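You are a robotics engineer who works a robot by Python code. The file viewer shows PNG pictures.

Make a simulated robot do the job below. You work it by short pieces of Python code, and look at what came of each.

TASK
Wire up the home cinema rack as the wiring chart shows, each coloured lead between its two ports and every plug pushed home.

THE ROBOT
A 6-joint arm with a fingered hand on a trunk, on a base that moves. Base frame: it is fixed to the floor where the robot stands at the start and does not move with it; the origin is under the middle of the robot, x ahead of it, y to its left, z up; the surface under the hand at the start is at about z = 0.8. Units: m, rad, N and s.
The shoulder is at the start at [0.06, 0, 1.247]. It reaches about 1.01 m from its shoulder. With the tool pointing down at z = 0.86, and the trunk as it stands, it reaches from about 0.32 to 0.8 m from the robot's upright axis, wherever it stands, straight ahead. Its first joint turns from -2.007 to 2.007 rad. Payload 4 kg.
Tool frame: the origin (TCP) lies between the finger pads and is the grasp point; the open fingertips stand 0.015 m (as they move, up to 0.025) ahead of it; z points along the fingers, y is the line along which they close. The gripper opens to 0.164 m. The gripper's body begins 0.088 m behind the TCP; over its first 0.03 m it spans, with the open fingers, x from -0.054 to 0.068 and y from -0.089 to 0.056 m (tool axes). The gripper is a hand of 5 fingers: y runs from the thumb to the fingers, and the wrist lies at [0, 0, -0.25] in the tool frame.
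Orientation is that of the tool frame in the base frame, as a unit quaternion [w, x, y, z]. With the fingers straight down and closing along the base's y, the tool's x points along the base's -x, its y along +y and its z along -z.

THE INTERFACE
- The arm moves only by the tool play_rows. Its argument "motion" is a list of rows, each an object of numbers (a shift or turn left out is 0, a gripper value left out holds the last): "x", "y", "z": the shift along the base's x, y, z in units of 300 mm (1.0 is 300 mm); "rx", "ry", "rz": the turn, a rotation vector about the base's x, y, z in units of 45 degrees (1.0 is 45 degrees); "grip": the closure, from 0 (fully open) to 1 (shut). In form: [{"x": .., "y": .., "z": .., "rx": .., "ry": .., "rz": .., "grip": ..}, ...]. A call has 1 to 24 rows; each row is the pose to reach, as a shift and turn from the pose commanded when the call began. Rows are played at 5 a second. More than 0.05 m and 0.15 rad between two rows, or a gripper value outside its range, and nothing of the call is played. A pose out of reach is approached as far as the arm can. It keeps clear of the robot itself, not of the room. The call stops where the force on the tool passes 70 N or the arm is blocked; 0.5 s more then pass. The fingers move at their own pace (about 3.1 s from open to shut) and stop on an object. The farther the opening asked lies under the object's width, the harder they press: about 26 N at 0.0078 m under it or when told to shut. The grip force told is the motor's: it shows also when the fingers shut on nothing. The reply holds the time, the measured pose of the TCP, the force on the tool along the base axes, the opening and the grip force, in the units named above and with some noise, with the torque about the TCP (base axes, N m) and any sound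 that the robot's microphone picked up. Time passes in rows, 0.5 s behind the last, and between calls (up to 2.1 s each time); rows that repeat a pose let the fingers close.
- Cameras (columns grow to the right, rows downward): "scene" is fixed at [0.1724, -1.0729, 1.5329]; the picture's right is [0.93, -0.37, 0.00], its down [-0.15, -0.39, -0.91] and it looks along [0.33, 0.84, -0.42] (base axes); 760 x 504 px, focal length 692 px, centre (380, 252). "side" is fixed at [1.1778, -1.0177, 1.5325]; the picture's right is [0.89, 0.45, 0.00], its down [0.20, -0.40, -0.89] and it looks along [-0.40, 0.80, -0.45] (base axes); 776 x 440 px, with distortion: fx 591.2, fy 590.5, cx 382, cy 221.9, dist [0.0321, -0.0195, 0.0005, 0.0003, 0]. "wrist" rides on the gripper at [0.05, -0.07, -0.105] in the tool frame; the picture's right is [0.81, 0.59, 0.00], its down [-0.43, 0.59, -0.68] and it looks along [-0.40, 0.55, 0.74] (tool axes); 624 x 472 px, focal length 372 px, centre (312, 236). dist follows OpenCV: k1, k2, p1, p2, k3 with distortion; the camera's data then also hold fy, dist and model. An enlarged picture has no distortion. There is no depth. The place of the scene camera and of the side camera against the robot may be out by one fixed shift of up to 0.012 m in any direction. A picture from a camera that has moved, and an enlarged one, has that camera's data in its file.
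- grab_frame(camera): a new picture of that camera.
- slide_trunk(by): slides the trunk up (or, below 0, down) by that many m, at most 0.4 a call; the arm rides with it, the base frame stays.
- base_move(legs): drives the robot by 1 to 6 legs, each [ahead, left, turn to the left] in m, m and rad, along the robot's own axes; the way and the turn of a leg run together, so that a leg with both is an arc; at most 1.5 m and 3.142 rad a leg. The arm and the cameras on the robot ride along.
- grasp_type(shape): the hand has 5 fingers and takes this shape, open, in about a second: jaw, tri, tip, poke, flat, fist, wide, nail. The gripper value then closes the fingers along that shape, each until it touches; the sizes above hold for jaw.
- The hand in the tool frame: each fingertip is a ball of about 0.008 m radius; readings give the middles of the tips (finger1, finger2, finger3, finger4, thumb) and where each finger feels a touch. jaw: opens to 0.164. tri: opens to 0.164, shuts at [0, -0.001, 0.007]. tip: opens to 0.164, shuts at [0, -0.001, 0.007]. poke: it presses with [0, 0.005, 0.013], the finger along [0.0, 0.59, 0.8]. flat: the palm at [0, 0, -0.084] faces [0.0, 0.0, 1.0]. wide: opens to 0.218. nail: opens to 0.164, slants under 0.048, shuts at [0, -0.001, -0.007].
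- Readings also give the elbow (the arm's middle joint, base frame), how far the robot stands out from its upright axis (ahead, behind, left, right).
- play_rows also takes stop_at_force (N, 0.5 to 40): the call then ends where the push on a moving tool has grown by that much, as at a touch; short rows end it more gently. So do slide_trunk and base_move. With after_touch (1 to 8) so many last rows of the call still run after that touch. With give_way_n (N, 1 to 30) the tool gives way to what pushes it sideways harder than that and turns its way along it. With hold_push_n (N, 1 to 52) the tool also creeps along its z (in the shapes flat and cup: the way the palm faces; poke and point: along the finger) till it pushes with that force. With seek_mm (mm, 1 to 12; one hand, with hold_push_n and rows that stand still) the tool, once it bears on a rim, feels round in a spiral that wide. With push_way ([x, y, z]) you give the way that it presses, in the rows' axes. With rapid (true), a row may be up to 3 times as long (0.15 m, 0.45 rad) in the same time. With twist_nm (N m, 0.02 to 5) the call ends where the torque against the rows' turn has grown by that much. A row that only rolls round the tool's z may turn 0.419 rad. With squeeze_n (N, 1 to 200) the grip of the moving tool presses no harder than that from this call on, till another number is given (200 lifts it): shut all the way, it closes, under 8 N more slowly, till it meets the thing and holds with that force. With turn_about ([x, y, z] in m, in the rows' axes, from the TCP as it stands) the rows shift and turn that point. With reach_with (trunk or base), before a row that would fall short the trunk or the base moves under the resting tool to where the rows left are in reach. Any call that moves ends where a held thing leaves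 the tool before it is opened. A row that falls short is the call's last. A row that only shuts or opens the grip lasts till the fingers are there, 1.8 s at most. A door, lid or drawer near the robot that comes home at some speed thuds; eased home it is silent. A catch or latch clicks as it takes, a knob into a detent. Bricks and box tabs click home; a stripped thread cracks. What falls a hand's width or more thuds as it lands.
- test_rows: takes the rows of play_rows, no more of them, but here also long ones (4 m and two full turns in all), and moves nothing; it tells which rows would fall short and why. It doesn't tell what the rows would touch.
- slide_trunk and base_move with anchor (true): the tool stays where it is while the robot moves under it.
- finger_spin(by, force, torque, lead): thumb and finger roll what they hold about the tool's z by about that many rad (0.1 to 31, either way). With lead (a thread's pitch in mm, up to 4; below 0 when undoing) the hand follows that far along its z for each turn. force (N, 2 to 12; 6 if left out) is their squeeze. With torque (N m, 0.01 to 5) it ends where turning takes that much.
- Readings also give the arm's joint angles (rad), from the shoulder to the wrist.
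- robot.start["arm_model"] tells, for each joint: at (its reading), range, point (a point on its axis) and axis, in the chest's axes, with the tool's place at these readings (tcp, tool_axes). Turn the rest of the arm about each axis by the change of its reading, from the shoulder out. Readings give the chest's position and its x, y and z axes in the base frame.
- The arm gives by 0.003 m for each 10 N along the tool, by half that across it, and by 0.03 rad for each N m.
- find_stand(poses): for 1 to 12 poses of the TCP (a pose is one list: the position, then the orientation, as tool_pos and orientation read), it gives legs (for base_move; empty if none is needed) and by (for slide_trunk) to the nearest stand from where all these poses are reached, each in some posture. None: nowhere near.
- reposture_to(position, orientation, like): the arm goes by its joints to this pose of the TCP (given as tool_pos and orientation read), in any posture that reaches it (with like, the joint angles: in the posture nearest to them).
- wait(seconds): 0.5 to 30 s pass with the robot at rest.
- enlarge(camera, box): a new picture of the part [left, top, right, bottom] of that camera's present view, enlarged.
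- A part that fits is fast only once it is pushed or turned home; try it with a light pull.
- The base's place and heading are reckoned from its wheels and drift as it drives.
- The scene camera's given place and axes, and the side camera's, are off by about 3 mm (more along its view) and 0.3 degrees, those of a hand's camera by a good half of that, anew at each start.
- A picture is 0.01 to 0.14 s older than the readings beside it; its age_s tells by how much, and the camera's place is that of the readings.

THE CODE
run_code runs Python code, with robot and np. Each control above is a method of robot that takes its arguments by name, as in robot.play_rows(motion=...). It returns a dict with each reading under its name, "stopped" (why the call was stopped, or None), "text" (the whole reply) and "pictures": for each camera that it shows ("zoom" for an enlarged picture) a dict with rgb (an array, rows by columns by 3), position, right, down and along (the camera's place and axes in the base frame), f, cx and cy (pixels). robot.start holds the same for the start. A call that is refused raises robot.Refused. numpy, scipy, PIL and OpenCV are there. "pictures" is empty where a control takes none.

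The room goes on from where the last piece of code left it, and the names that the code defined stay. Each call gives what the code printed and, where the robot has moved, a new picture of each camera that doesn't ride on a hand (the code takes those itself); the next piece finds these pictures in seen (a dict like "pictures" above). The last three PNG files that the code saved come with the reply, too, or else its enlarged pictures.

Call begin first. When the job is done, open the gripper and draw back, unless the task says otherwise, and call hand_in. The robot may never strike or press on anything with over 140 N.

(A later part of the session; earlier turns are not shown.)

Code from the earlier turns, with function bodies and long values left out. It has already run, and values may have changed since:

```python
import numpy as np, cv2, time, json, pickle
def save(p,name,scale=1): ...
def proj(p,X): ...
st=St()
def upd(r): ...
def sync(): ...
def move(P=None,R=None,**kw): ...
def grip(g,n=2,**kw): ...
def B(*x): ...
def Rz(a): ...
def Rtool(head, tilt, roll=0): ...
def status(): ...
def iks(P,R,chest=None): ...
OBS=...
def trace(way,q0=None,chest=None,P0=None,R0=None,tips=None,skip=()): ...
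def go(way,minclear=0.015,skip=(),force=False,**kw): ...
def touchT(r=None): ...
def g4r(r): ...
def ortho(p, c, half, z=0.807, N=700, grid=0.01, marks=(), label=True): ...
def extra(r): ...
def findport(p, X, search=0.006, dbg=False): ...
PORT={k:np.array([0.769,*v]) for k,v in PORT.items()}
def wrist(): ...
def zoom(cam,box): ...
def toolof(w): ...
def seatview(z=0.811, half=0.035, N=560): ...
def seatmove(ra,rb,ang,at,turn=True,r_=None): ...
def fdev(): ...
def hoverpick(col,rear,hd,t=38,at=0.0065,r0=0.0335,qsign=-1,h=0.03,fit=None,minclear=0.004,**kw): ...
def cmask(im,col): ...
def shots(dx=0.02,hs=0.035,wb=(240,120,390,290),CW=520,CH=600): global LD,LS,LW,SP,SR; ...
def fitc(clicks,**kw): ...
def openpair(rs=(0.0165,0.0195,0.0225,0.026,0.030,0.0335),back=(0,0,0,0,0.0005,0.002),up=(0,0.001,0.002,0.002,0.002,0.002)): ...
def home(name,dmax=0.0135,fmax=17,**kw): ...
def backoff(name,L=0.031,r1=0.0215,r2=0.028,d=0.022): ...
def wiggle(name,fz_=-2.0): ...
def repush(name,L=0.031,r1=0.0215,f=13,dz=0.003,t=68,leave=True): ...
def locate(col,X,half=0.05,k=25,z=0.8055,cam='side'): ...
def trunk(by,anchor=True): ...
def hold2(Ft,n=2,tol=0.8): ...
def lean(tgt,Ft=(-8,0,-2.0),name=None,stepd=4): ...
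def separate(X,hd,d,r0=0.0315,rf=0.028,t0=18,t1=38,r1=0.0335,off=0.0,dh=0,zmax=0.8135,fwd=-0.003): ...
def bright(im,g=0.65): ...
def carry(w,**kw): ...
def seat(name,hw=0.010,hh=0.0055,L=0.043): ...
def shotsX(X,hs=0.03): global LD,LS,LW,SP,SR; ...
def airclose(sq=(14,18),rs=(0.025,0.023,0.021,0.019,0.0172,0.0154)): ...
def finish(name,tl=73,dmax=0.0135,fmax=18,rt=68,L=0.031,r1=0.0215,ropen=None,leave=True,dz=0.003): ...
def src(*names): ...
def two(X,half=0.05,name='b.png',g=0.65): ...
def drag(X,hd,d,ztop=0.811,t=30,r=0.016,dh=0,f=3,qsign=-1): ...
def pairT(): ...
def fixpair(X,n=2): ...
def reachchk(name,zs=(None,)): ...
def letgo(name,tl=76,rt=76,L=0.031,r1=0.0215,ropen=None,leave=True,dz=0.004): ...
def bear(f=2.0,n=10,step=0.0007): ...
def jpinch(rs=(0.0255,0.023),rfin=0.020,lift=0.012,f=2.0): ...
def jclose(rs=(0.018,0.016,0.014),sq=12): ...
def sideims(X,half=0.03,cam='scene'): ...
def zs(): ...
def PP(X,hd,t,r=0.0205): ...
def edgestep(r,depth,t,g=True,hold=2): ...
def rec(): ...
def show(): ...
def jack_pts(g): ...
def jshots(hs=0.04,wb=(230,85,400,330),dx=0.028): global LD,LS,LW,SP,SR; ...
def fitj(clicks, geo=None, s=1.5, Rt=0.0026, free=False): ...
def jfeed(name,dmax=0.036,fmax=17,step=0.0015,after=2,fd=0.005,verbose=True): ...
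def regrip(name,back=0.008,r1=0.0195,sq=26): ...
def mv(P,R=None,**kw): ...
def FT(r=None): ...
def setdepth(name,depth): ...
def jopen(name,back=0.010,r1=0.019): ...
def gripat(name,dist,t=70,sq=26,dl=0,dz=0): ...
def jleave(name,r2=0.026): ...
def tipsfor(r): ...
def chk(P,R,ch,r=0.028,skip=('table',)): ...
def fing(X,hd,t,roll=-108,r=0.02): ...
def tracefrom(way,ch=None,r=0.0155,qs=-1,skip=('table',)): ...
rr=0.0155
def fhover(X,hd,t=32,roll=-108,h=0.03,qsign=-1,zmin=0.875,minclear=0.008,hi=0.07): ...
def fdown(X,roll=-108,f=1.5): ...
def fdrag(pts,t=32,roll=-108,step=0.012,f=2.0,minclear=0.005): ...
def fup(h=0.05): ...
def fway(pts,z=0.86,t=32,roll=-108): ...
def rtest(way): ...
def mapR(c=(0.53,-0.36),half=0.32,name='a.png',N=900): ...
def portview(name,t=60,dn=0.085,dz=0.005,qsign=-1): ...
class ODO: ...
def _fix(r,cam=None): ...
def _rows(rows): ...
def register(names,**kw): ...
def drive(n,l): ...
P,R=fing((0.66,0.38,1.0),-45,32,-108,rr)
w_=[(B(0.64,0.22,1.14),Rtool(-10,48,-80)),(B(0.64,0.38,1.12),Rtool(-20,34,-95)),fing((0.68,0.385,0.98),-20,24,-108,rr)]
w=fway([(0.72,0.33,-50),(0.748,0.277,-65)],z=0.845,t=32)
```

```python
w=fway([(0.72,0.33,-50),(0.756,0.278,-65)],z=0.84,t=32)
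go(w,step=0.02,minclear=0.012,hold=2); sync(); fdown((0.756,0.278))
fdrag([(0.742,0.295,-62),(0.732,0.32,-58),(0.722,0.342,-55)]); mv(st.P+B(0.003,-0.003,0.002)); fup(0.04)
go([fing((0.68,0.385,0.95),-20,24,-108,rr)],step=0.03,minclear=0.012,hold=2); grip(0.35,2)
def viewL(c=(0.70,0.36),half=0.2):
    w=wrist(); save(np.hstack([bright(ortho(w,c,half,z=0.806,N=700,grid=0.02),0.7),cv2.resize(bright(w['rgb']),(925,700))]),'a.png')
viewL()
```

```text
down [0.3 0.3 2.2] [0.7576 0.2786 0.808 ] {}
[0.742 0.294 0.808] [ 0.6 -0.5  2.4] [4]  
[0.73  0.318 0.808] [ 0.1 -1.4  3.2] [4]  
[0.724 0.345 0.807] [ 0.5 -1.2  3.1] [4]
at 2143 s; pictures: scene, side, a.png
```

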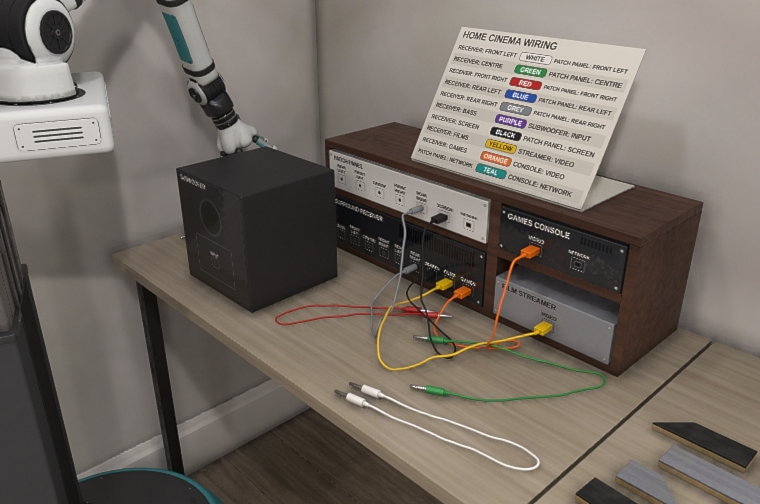

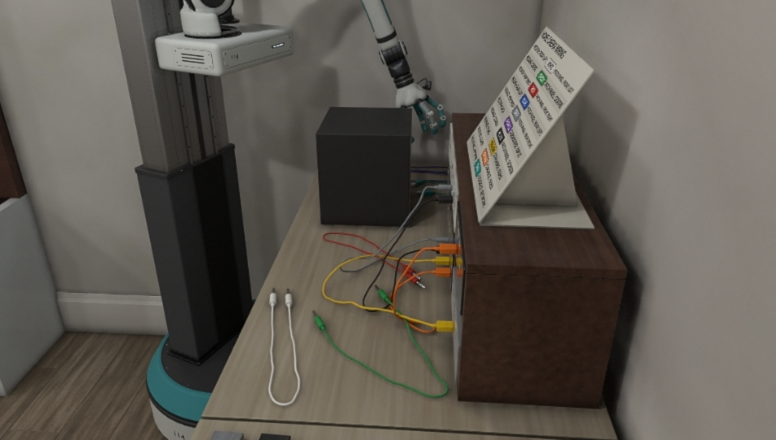

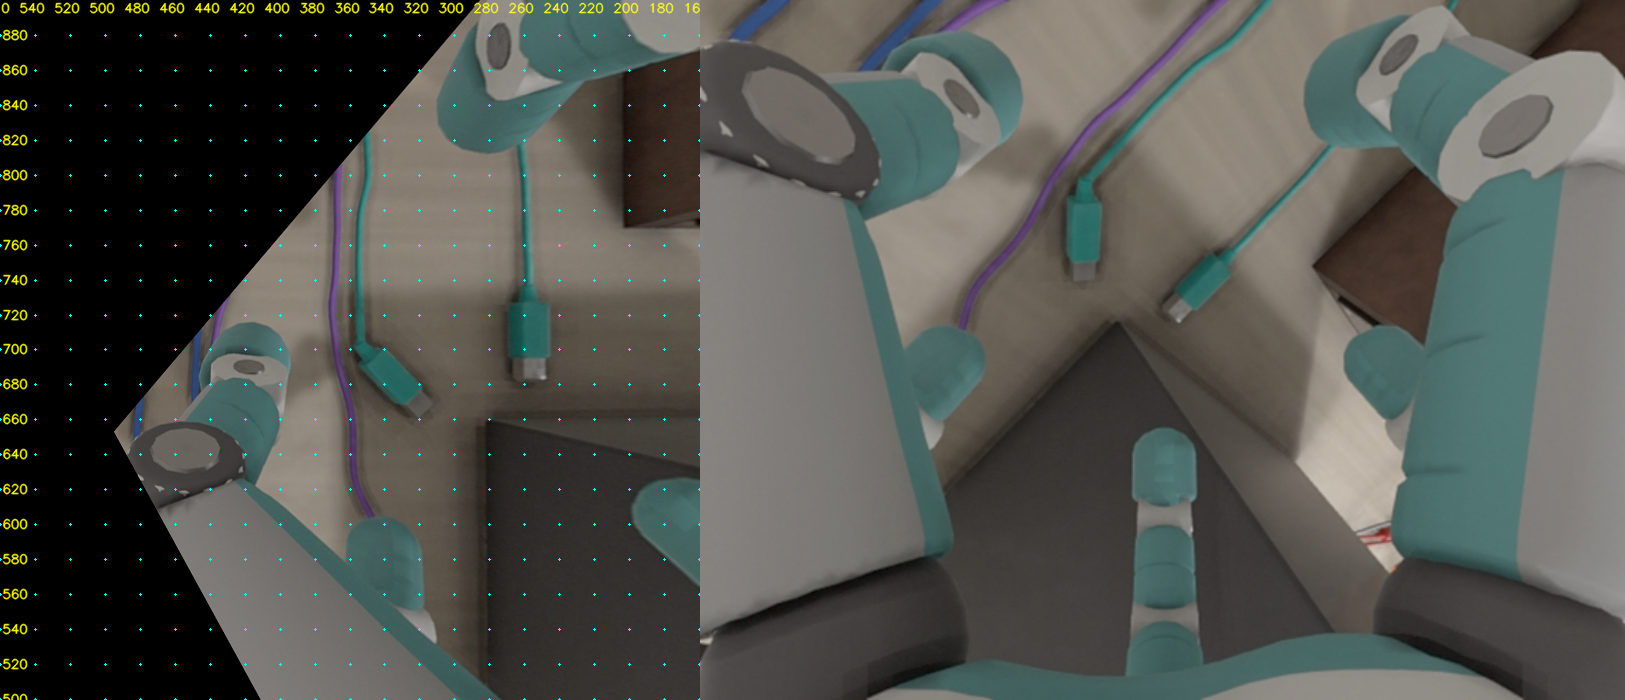

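```python
grip(0.55,2)
go([(B(0.60,0.405,0.97),Rtool(0,18,-72))],step=0.03,minclear=0.012,hold=2); grip(0.3,2)
viewL((0.62,0.40),0.17)
```

```text
at 2148 s; pictures: scene, side, a.png
```

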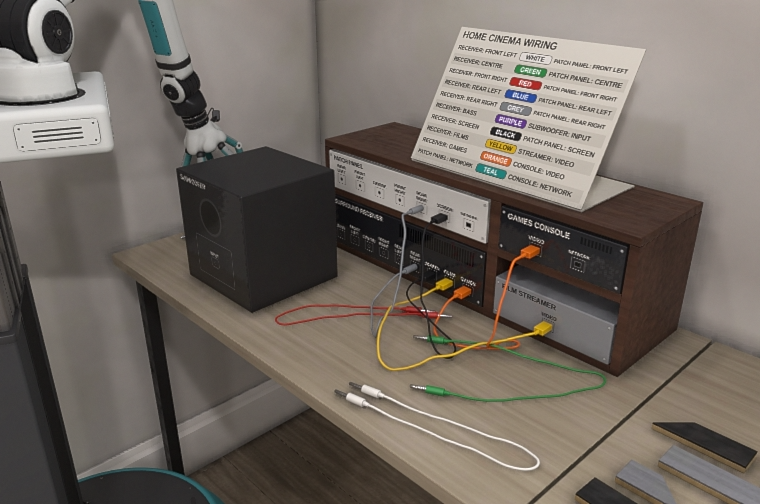

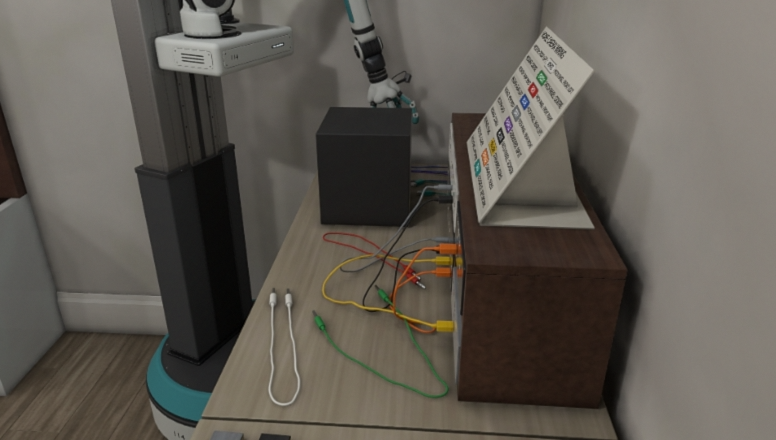

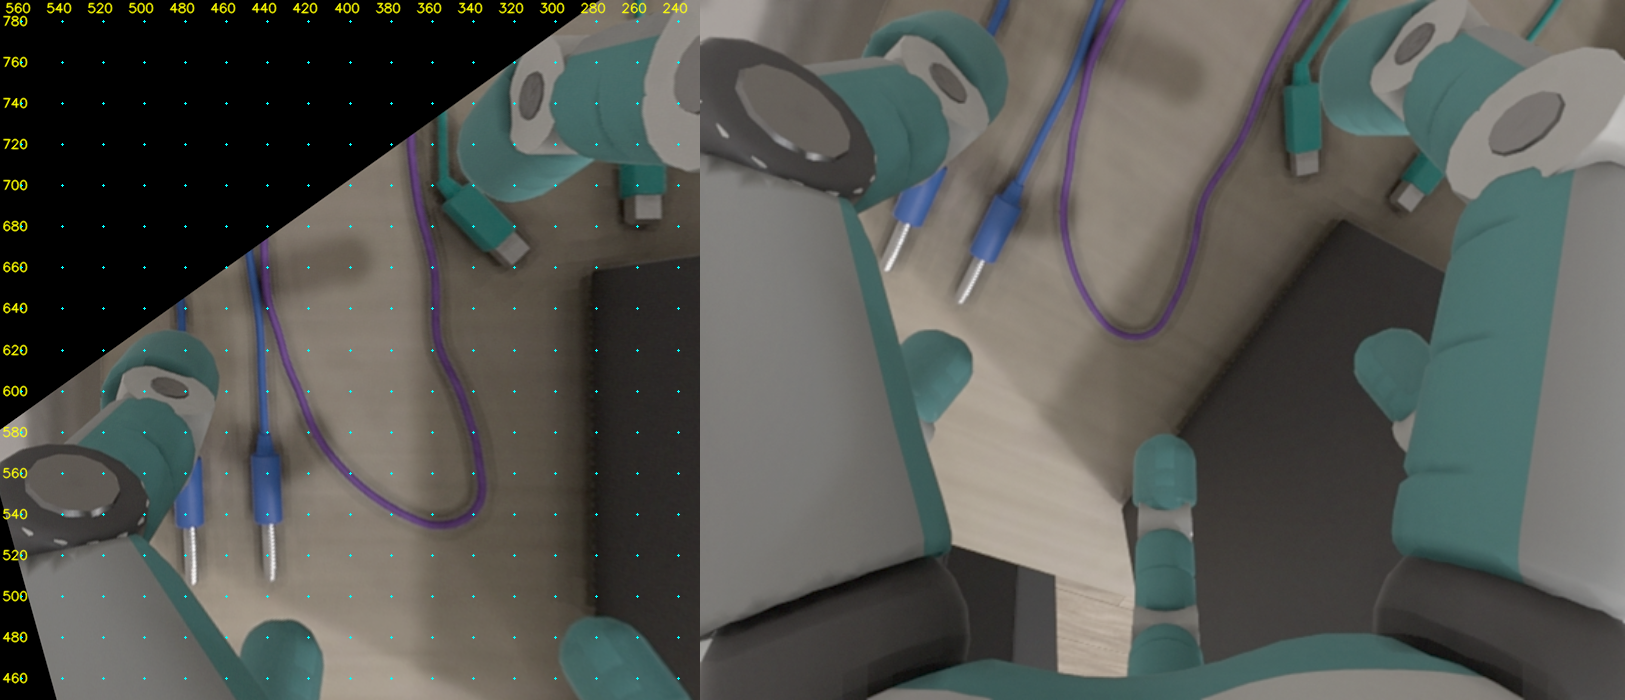

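```python
grip(g4r(0.028),2)
def drive(n,l,**kw):
    x,y,h=st.r['robot x, y, heading']; cur=Rz(ODO.th)@np.array([x,y,0])+ODO.d; d=Rz(-h-ODO.th)@(B(n,l,0)-cur)
    r=upd(robot.base_move(legs=[[float(d[0]),float(d[1]),0.0]],**kw)); print(r['stopped'],extra(r),r['robot x, y, heading']); sync()
drive(0.0,0.19); trunk(0.045,anchor=True); status()
w=[PP((0.553,0.44,0.86),0,21,0.028),PP((0.553,0.44,0.826),0,21,0.028)]; print(trace(w,skip=('table',)))
print([(m,q.round(2).tolist()) for m,q in iks(*w[-1])])
```

```text
None [] [-0.0628, 0.1693, -0.007]
None []
chest [-0.069, 0.1756, 1.4268] [-0.939, 0.97, 0.0, 1.927, 1.405, -0.168, 1.007]
T [0.5169 0.3991 0.9708] q [-0.051, 0.987, 0.035, 0.148] F [-0.4, -0.4, 0.9] open 0.0405 gf 0.1 J [-0.939, 0.97, 0.0, 1.927, 1.405, -0.168, 1.007] base [-0.0627, 0.1693, -0.007] trunk [-0.957, 0.033]
{'q': array([-0.96,  1.4 ,  0.  ,  1.45,  1.47, -0.2 ,  0.96]), 'margin': 0.71, 'maxstep': 0.07, 'err': 0.0, 'clear': {'lwall': (0.034, 'cam')}}
[(0.99, [-0.96, 1.4, 0.0, 1.45, 1.47, -0.2, 0.96]), (0.82, [-0.96, 1.4, 0.0, 1.45, -1.67, 0.2, -2.18])]
at 2154 s; pictures: scene, side
```

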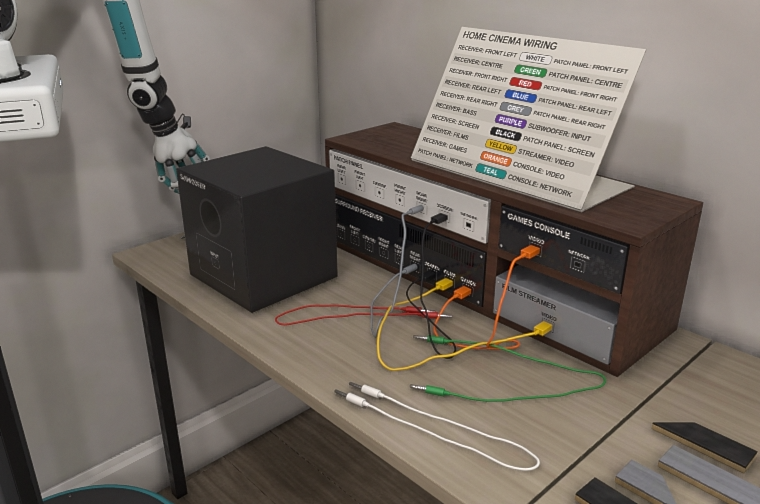

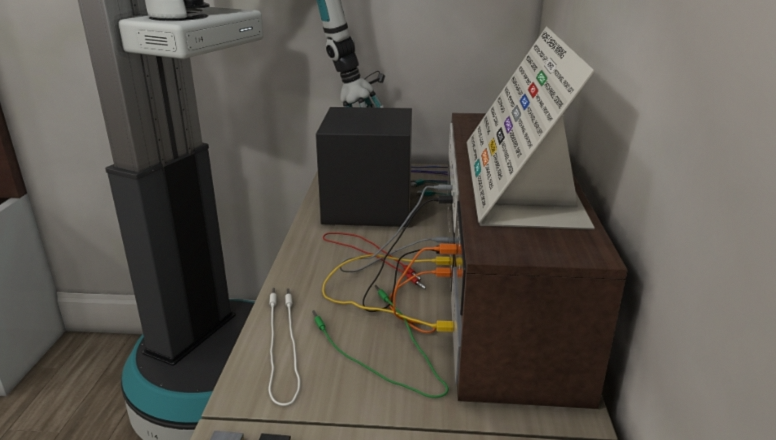

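```python
go(w,step=0.02,minclear=0.012,hold=2,skip=('table',)); sync()
save(bright(seatview(0.8068,half=0.045,N=630)),'a.png')
route=[(0.47,0.43,0.825,0,26),(0.385,0.39,0.825,-10,32),(0.362,0.32,0.825,-10,36),(0.358,0.22,0.825,0,38),(0.358,0.10,0.825,10,38),(0.358,0.0,0.825,20,38),(0.375,-0.12,0.83,40,38),(0.40,-0.25,0.85,50,38)]
w=[PP((a,b,z),h,t,0.021) for a,b,z,h,t in route]
print(trace(w,tips=tipsfor(0.021),skip=('table',))); print(rtest(w)[:300])
```

```text
{'q': array([ 0.74,  1.54,  0.  ,  1.1 , -2.39, -0.97,  2.44]), 'margin': 0.15, 'maxstep': 0.27, 'err': 0.0, 'clear': {'sub': (0.017, 'knuckle'), 'lwall': (0.037, 'cam')}}
every row is in reach
fingertips at the last pose, as now bent (base frame): [[0.474, -0.047, 0.878], [0.494, -0.07, 0.865], [0.477, -0.091, 0.846], [0.447, -0.081, 0.846], [0.445, -0.054, 0.865]]
at 2157 s; pictures: scene, side, a.png
```

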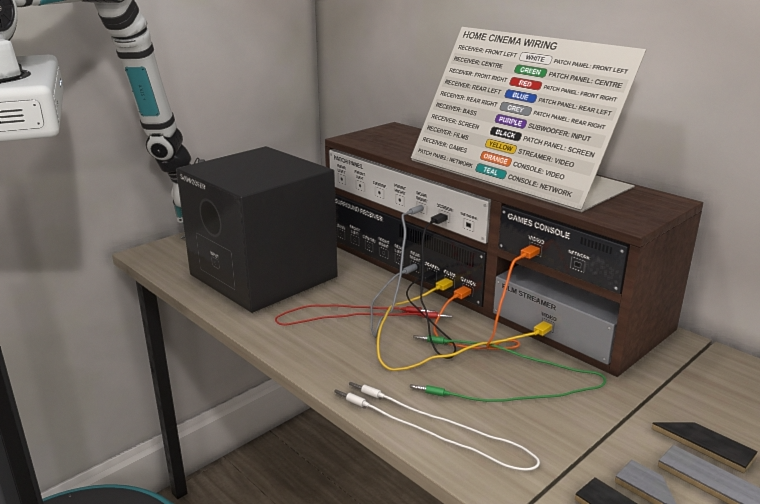

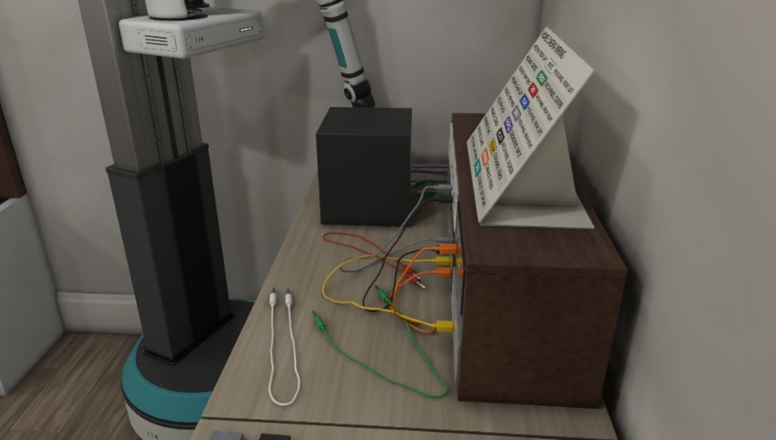

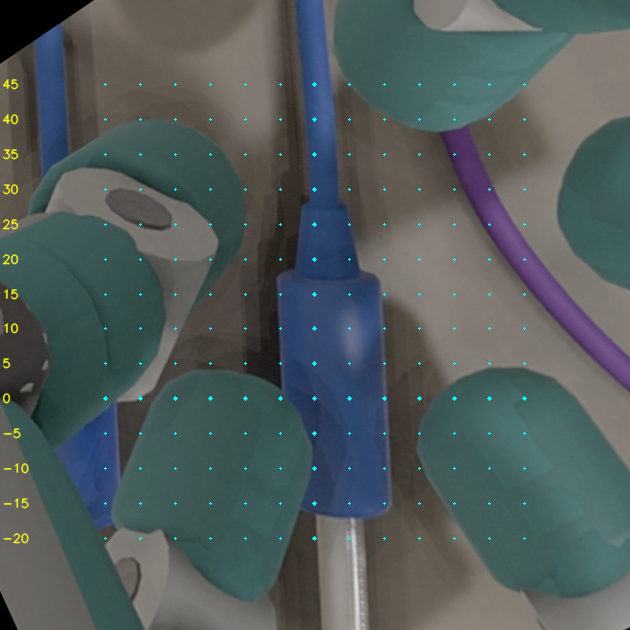

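```python
seatmove(0.004,-0.0027,3.3,0.0)
route=[(0.47,0.43,0.822,0,26),(0.385,0.39,0.825,-10,32),(0.362,0.32,0.825,-10,36),(0.358,0.22,0.825,0,38),(0.358,0.10,0.825,10,38),(0.358,0.0,0.825,20,38),(0.37,-0.10,0.825,45,34)]
for end in ([(0.385,-0.16,0.822,80,28),(0.395,-0.20,0.818,105,24)],[(0.385,-0.16,0.822,75,28),(0.395,-0.20,0.818,95,26)],[(0.385,-0.16,0.822,70,30),(0.395,-0.21,0.818,85,28)]):
    print(trace([PP((a,b,z),h,t,0.021) for a,b,z,h,t in route+end],tips=tipsfor(0.021),skip=('table',)))
jpinch(rs=(0.0255,),rfin=0.021,lift=0.010)
carry([PP((a,b,z),h,t,0.021) for a,b,z,h,t in route[:4]],step=0.012,astep=0.08,hold=2,minclear=0.008,skip=('table',)); print(touchT())
save(bright(zoom('scene',[90,180,330,340])['rgb'],0.75),'a.png')
```

```text
{'q': array([ 0.5 ,  1.54,  0.  ,  1.11, -2.93, -0.89,  2.13]), 'margin': -0.06, 'maxstep': 0.22, 'err': 0.0, 'clear': {'sub': (0.017, 'knuckle'), 'lwall': (0.037, 'cam')}}
{'q': array([ 0.54,  1.55,  0.  ,  1.1 , -2.84, -0.9 ,  2.21]), 'margin': 0.02, 'maxstep': 0.22, 'err': 0.0, 'clear': {'sub': (0.017, 'knuckle'), 'lwall': (0.037, 'cam')}}
{'q': array([ 0.58,  1.57,  0.  ,  1.07, -2.76, -0.93,  2.28]), 'margin': 0.1, 'maxstep': 0.22, 'err': 0.0, 'clear': {'sub': (0.017, 'knuckle'), 'lwall': (0.037, 'cam')}}
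[-0.2  1.2  3.8] [0.809  0.8084] {3: [0.5589, 0.4258, 0.8], 4: [0.5578, 0.4494, 0.8]}
0.0255 [ 0.1 -0.7  5.2] [0.8093 0.8093] {3: [0.5623, 0.4269, 0.8012], 4: [0.5599, 0.4485, 0.8005]}
lift {3: [0.5619, 0.4304, 0.8175], 4: [0.5604, 0.4449, 0.818]} [[19.6, -5.9, 7.9], [11.7, 16.9, 6.8], [-11.7, 17.1, 5.7], [-21.0, -7.2, 5.6], [-0.4, -20.7, 5.8]]
{3: [0.3567, 0.2143, 0.8243], 4: [0.357, 0.2284, 0.8238]}
at 2179 s; pictures: scene, side, a.png
```

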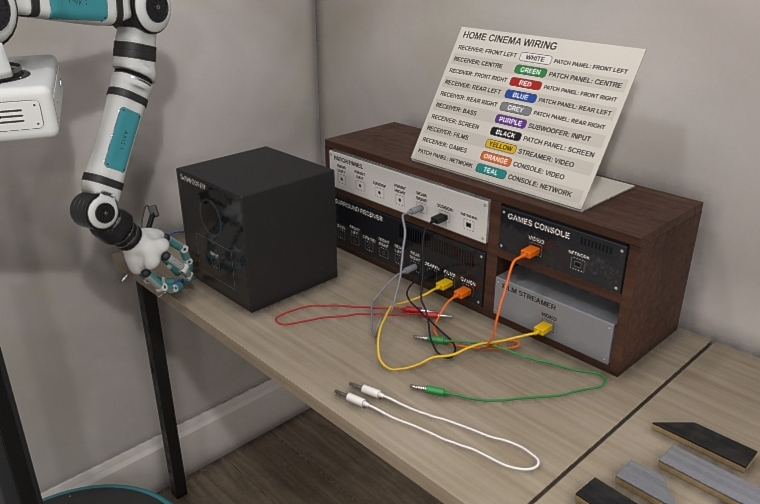

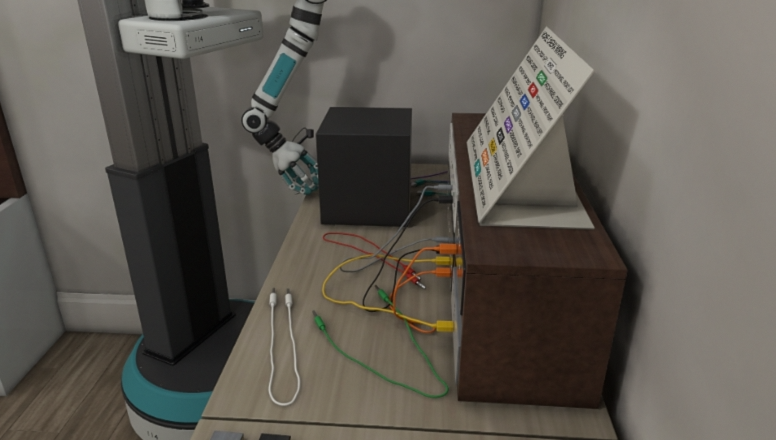

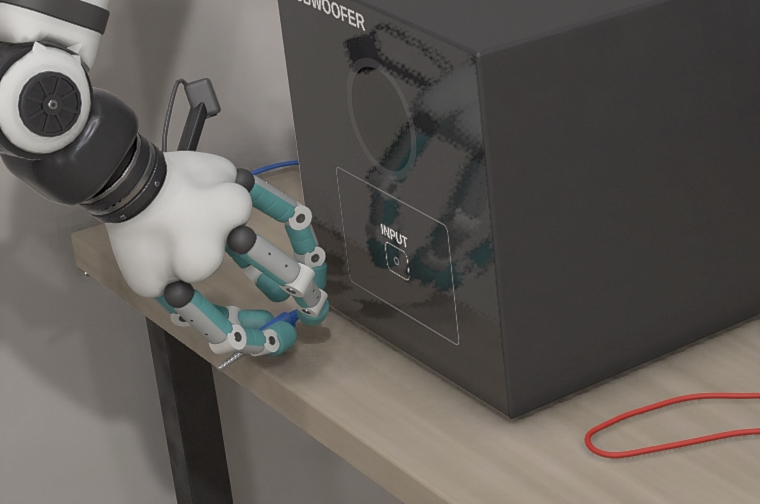

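```python
a=bright(zoom('scene',[95,215,215,295])['rgb'],0.6); b=bright(wrist()['rgb'],0.7)
save(np.hstack([a[:472],b]),'a.png')
```

```text
at 2181 s; pictures: a.png
```

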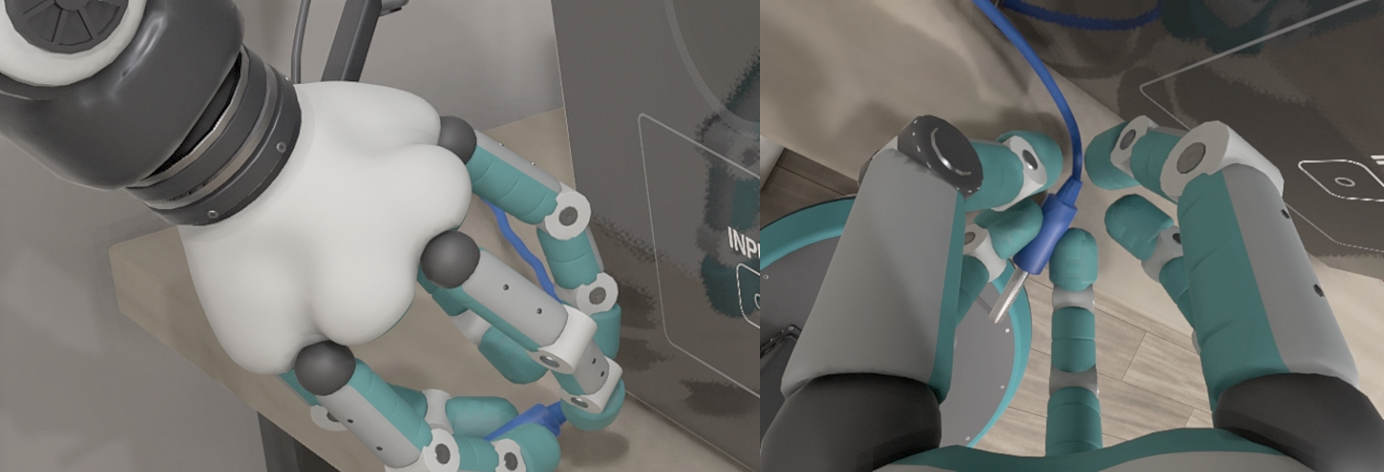

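```python
p=robot.start['pictures']['scene']
print([proj(p,B(x)).round() for x in ((0.4,0.525,0.8),(0.4,0.525,0.5),(0.6,0.525,0.5),(0.5,0.525,0.3),(0.5,0.52,0.0))])
a=bright(zoom('scene',[40,250,400,490])['rgb'],0.55); b=bright(zoom('side',[180,140,420,276])['rgb'],0.6)
save(np.hstack([a[:440],b[:440]]),'a.png'); print(touchT(),zs(),FT())
```

```text
[array([132., 252.]), array([149., 353.]), array([213., 327.]), array([190., 398.]), array([202., 478.])]
{3: [0.3567, 0.2143, 0.8243], 4: [0.357, 0.2284, 0.8238]} [47.1, 38.9, 25.3, 24.1, 39.9] [-0.1059  1.0458  0.41  ]
at 2183 s; pictures: a.png
```

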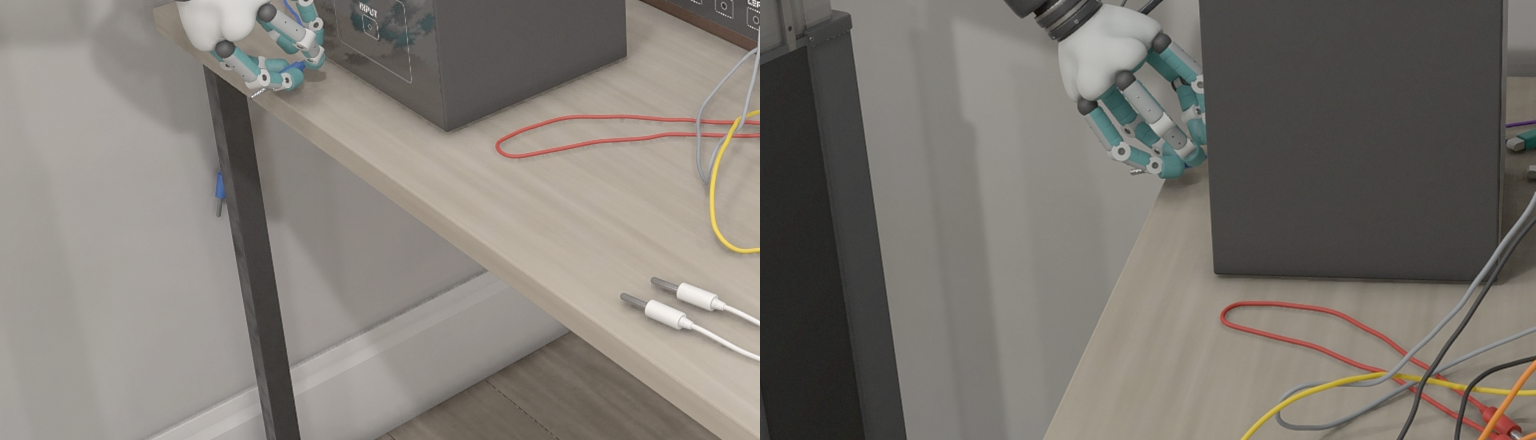

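```python
for a,b,z,h,t in [(0.358,0.16,0.823,10,38),(0.358,0.10,0.823,20,38),(0.358,0.05,0.823,28,38),(0.358,0.02,0.823,32,38),(0.358,-0.01,0.823,38,37),(0.362,-0.04,0.823,45,36),(0.368,-0.07,0.823,52,35),(0.375,-0.10,0.823,60,33)]:
    carry([PP((a,b,z),h,t,0.021)],step=0.008,astep=0.06,hold=2,minclear=0.006,skip=('table',)); F=FT(); tt=touchT(); print(b,F.round(1),list(tt))
    if np.linalg.norm(F)>2.2 or len(tt)<2: break
a=bright(zoom('scene',[60,200,360,400])['rgb'],0.6); save(np.hstack([a[:472],bright(wrist()['rgb'],0.7)]),'a.png')
```

```text
0.16 [ 0.3  0.6 -0.3] [3, 4]
0.1 [ 0.   0.5 -0.2] [3, 4]
0.05 [ 0.1  0.5 -0.2] [3, 4]
0.02 [-0.   0.1 -0.2] [3, 4]
-0.01 [-0.1  0.5 -0.3] [3, 4]
-0.04 [ 0.2  0.4 -0.4] [3, 4]
-0.07 [ 0.   0.5 -0.4] [3, 4]
-0.1 [-0.1 -0.2  0.4] []
at 2200 s; pictures: scene, side, a.png
```

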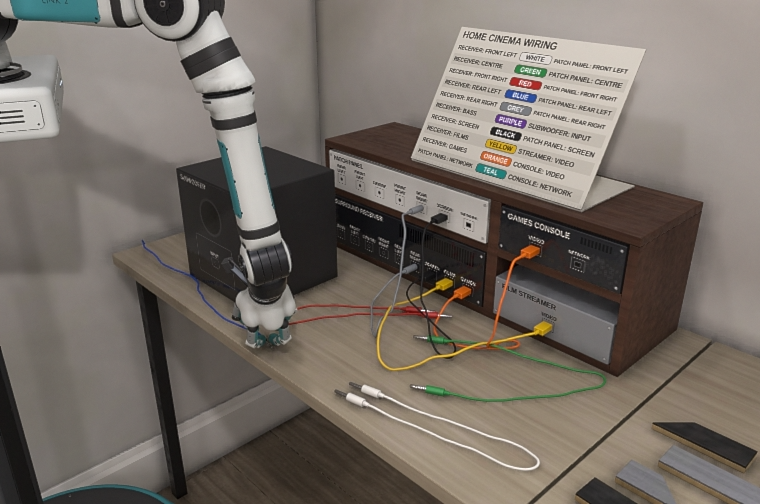

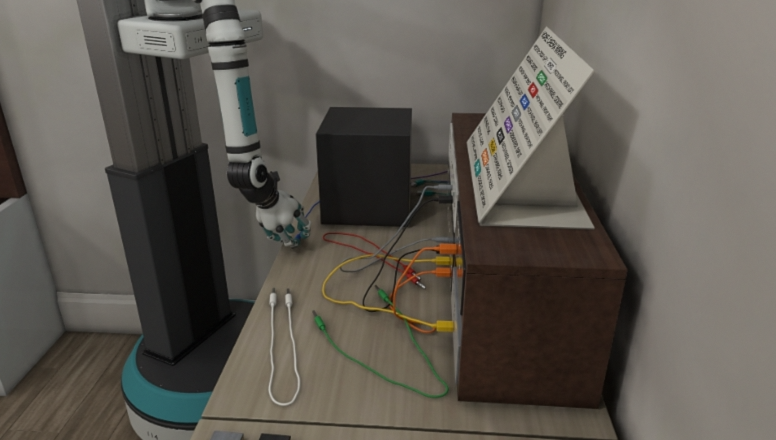

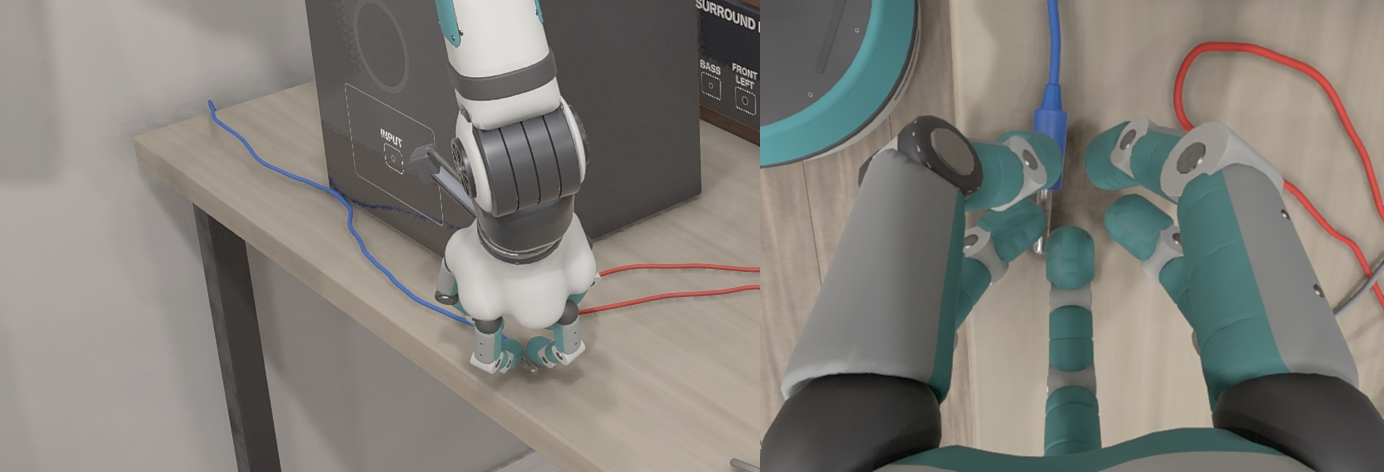

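```python
sync(); move(st.P+[0,0,0.06],step=0.01,quiet=True); grip(g4r(0.028),2,squeeze_n=200)
go([(st.P+B(0,-0.10,0.03),st.R)],step=0.02,minclear=0.01,hold=2)
S=zoom('side',[250,185,370,253]); a=bright(ortho(S,(0.39,-0.06),0.08,z=0.8068,N=600,grid=0.02),0.7)
b=bright(zoom('scene',[115,222,175,262])['rgb'],0.6)
save(np.hstack([a[:504],b[:504]]),'a.png')
```

```text
at 2205 s; pictures: scene, side, a.png
```

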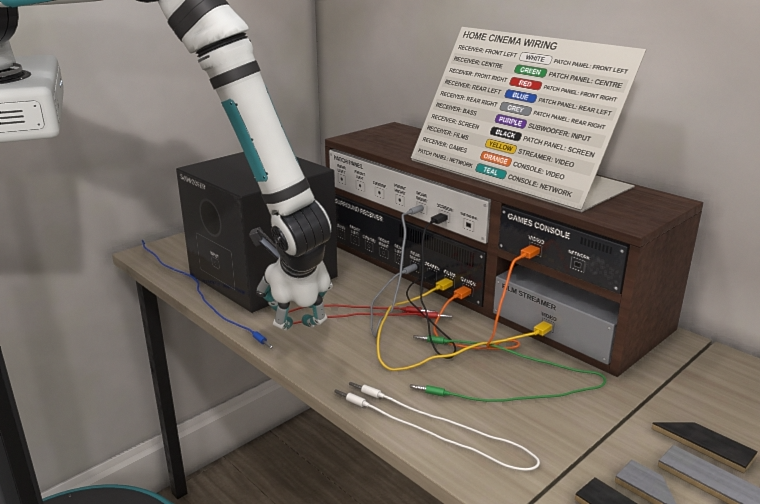

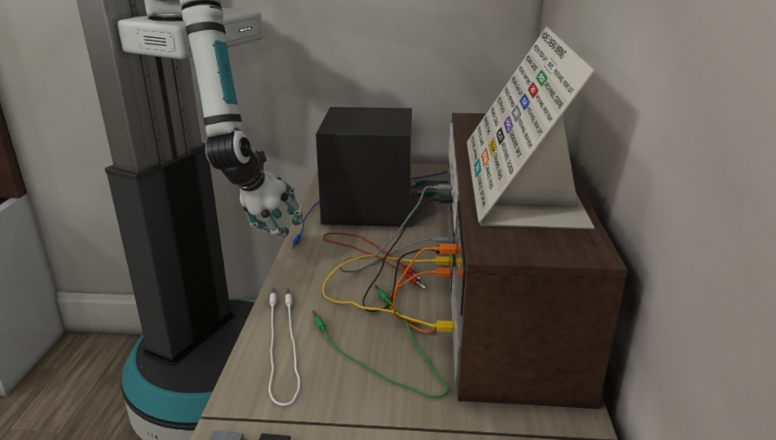

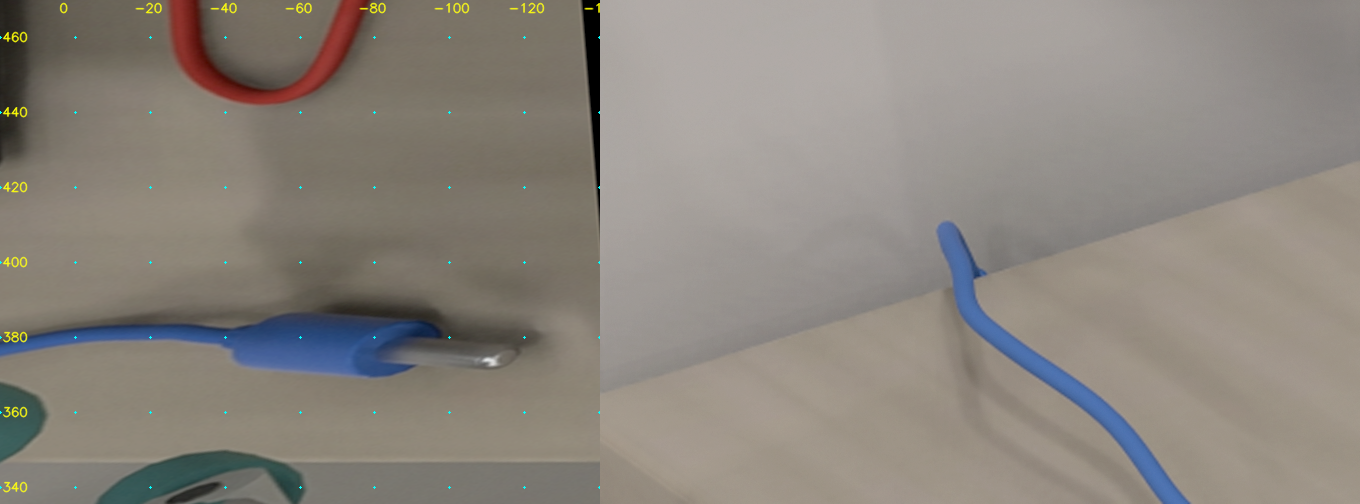

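```python
grip(g4r(rr),2)
w=fway([(0.355,-0.12,20),(0.355,-0.106,0)],z=0.85); go(w,step=0.02,minclear=0.01,hold=2); sync(); fdown((0.357,-0.106))
fdrag([(0.385,-0.102,0),(0.404,-0.092,0)]); mv(st.P+B(-0.004,0,0.002)); fup(0.04)
grip(g4r(0.028),2)
P,R=PP((0.378,-0.06,0.835),-50,38,0.028); print([(m,q.round(2).tolist()) for m,q in iks(P,R)],trace([(P,R)],skip=('table',)),rtest([(P,R)])[:200])
go([(P,R)],step=0.015,astep=0.08,hold=2,minclear=0.006,skip=('table',))
save(bright(seatview(0.8068)),'a.png')
```

```text
down [-1.3 -0.   3.6] [ 0.357  -0.1062  0.8072] {4: [0.3572, -0.1071, 0.7996]}
[ 0.382 -0.104  0.808] [-1.9 -0.8  5.3] [4]  
[ 0.403 -0.092  0.808] [-0.4 -0.1  1.9] [4]  
[(0.44, [0.07, 1.4, 0.0, 2.07, 0.31, -0.97, 2.04]), (0.03, [0.07, 1.4, 0.0, 2.07, -2.83, 0.97, -1.1])] {'q': array([ 0.07,  1.4 ,  0.  ,  2.07,  0.31, -0.97,  2.04]), 'margin': 0.41, 'maxstep': 0.06, 'err': 0.0, 'clear': {'sub': (0.006, 'cam')}} every row is in reach
fingertips at the last pose, as now bent (base frame): [[0.408, 0.067, 0.866], [0.382, 0.049, 0.855], [0.365, 0.07, 0.834], [0.381, 0.099, 0.835], [0.407, 0.097, 0.854]]
at 2230 s; pictures: scene, side, a.png
```

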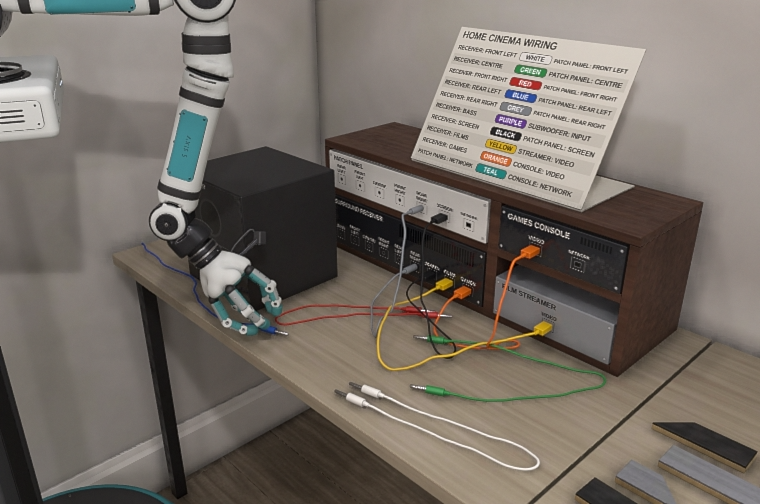

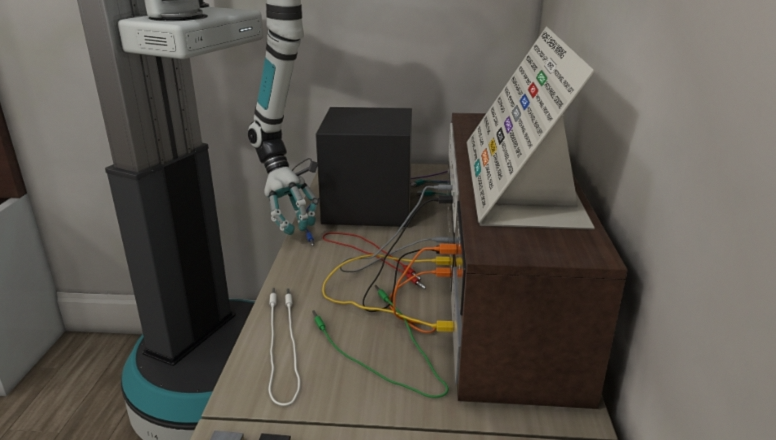

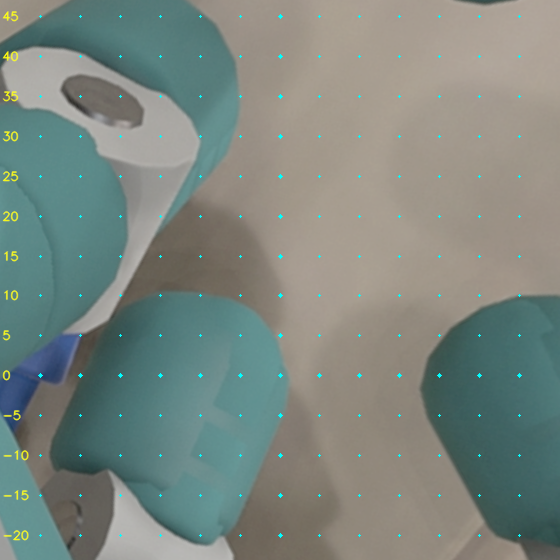

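```python
import inspect
sync(); status()
a=robot.grab_frame(camera='scene')['pictures']['scene']; b=robot.grab_frame(camera='side')['pictures']['side']; w=wrist()
save(np.vstack([cv2.resize(bright(a['rgb']),(1140,756)),cv2.resize(bright(b['rgb']),(1140,646))]),'a.png')
S=zoom('side',[150,160,620,427])
save(np.hstack([bright(ortho(S,(0.41,-0.02),0.10,z=0.806,N=700,grid=0.02),0.7),cv2.resize(bright(w['rgb']),(925,700))]),'b.png')
print(OBS)
```

```text
T [ 0.387  -0.0706  0.8543] q [0.029, 0.87, -0.368, 0.326] F [-0.3, 0.3, 0.0] open 0.0393 gf 0.2 J [0.075, 1.405, 0.0, 2.073, 0.302, -0.983, 2.042] base [-0.0627, 0.1693, -0.007] trunk [-0.957, 0.033]
{'table': ([0.343, -1.5, 0.7], [1.01, 0.52, 0.8]), 'sub': ([0.42, 0.029, 0.8], [0.662, 0.28, 1.062]), 'rack': ([0.766, -0.61, 0.8], [1.03, 0.198, 1.072]), 'chart': ([0.78, -0.5, 1.08], [0.97, -0.08, 1.38]), 'lwall': ([-3, 0.555, 0], [3, 1, 3]), 'bwall': ([1.05, -3, 0], [2, 3, 3]), 'pl_rFILMS': ([np.float64(0.7251349195962993), np.float64(-0.22276324152862298), np.float64(0.839294749282358)], [np.float64(0.7681349195962993), np.float64(-0.20276324152862296), np.float64(0.8502947492823579)]), 'pl_rGAMES': ([np.float64(0.7253750378483812), np.float64(-0.2734917387309497), np.float64(0.839294749282358)], [np.float64(0.7683750378483812), np.float64(-0.25349173873094966), np.float64(0.8502947492823579)]), 'pl_sVID': ([np.float64(0.72631380265461), np.float64(-0.47181955193761094), np.float64(0.839294749282358)], [np.float64(0.76931380265461), np.float64(-0.4518195519376109), np.float64(0.8502947492823579)]), 'pl_cVID': ([np.float64(0.7261004011350869), np.float64(-0.4267353557457869), np.float64(0.9849506435900051)], [np.float64(0.7691004011350869), np.float64(-0.4067353557457869), np.float64(0.995950643590005)]), 'pl_rRR': ([np.float64(0.7246546830921354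), np.float64(-0.11830624712396962), np.float64(0.837794749282358)], [np.float64(0.7676546830921355), np.float64(-0.1043062471239696), np.float64(0.851794749282358)]), 'pl_rSCR': ([np.float64(0.7248948013442174), np.float64(-0.17203474432629628), np.float64(0.839294749282358)], [np.float64(0.7678948013442174), np.float64(-0.15203474432629627), np.float64(0.8502947492823579)]), 'pl_pSCR': ([np.float64(0.7250324510968169), np.float64(-0.20111527039669147), np.float64(0.9849506435900051)], [np.float64(0.768032451096817), np.float64(-0.18111527039669145), np.float64(0.995950643590005)]), 'pl_pRR': ([np.float64(0.7247239823931676), np.float64(-0.132946739331683), np.float64(0.983450643590005)], [np.float64(0.7677239823931676), np.float64(-0.11894673933168298), np.float64(0.997450643590005)])}
at 2231 s; pictures: scene, side, a.png, b.png
```

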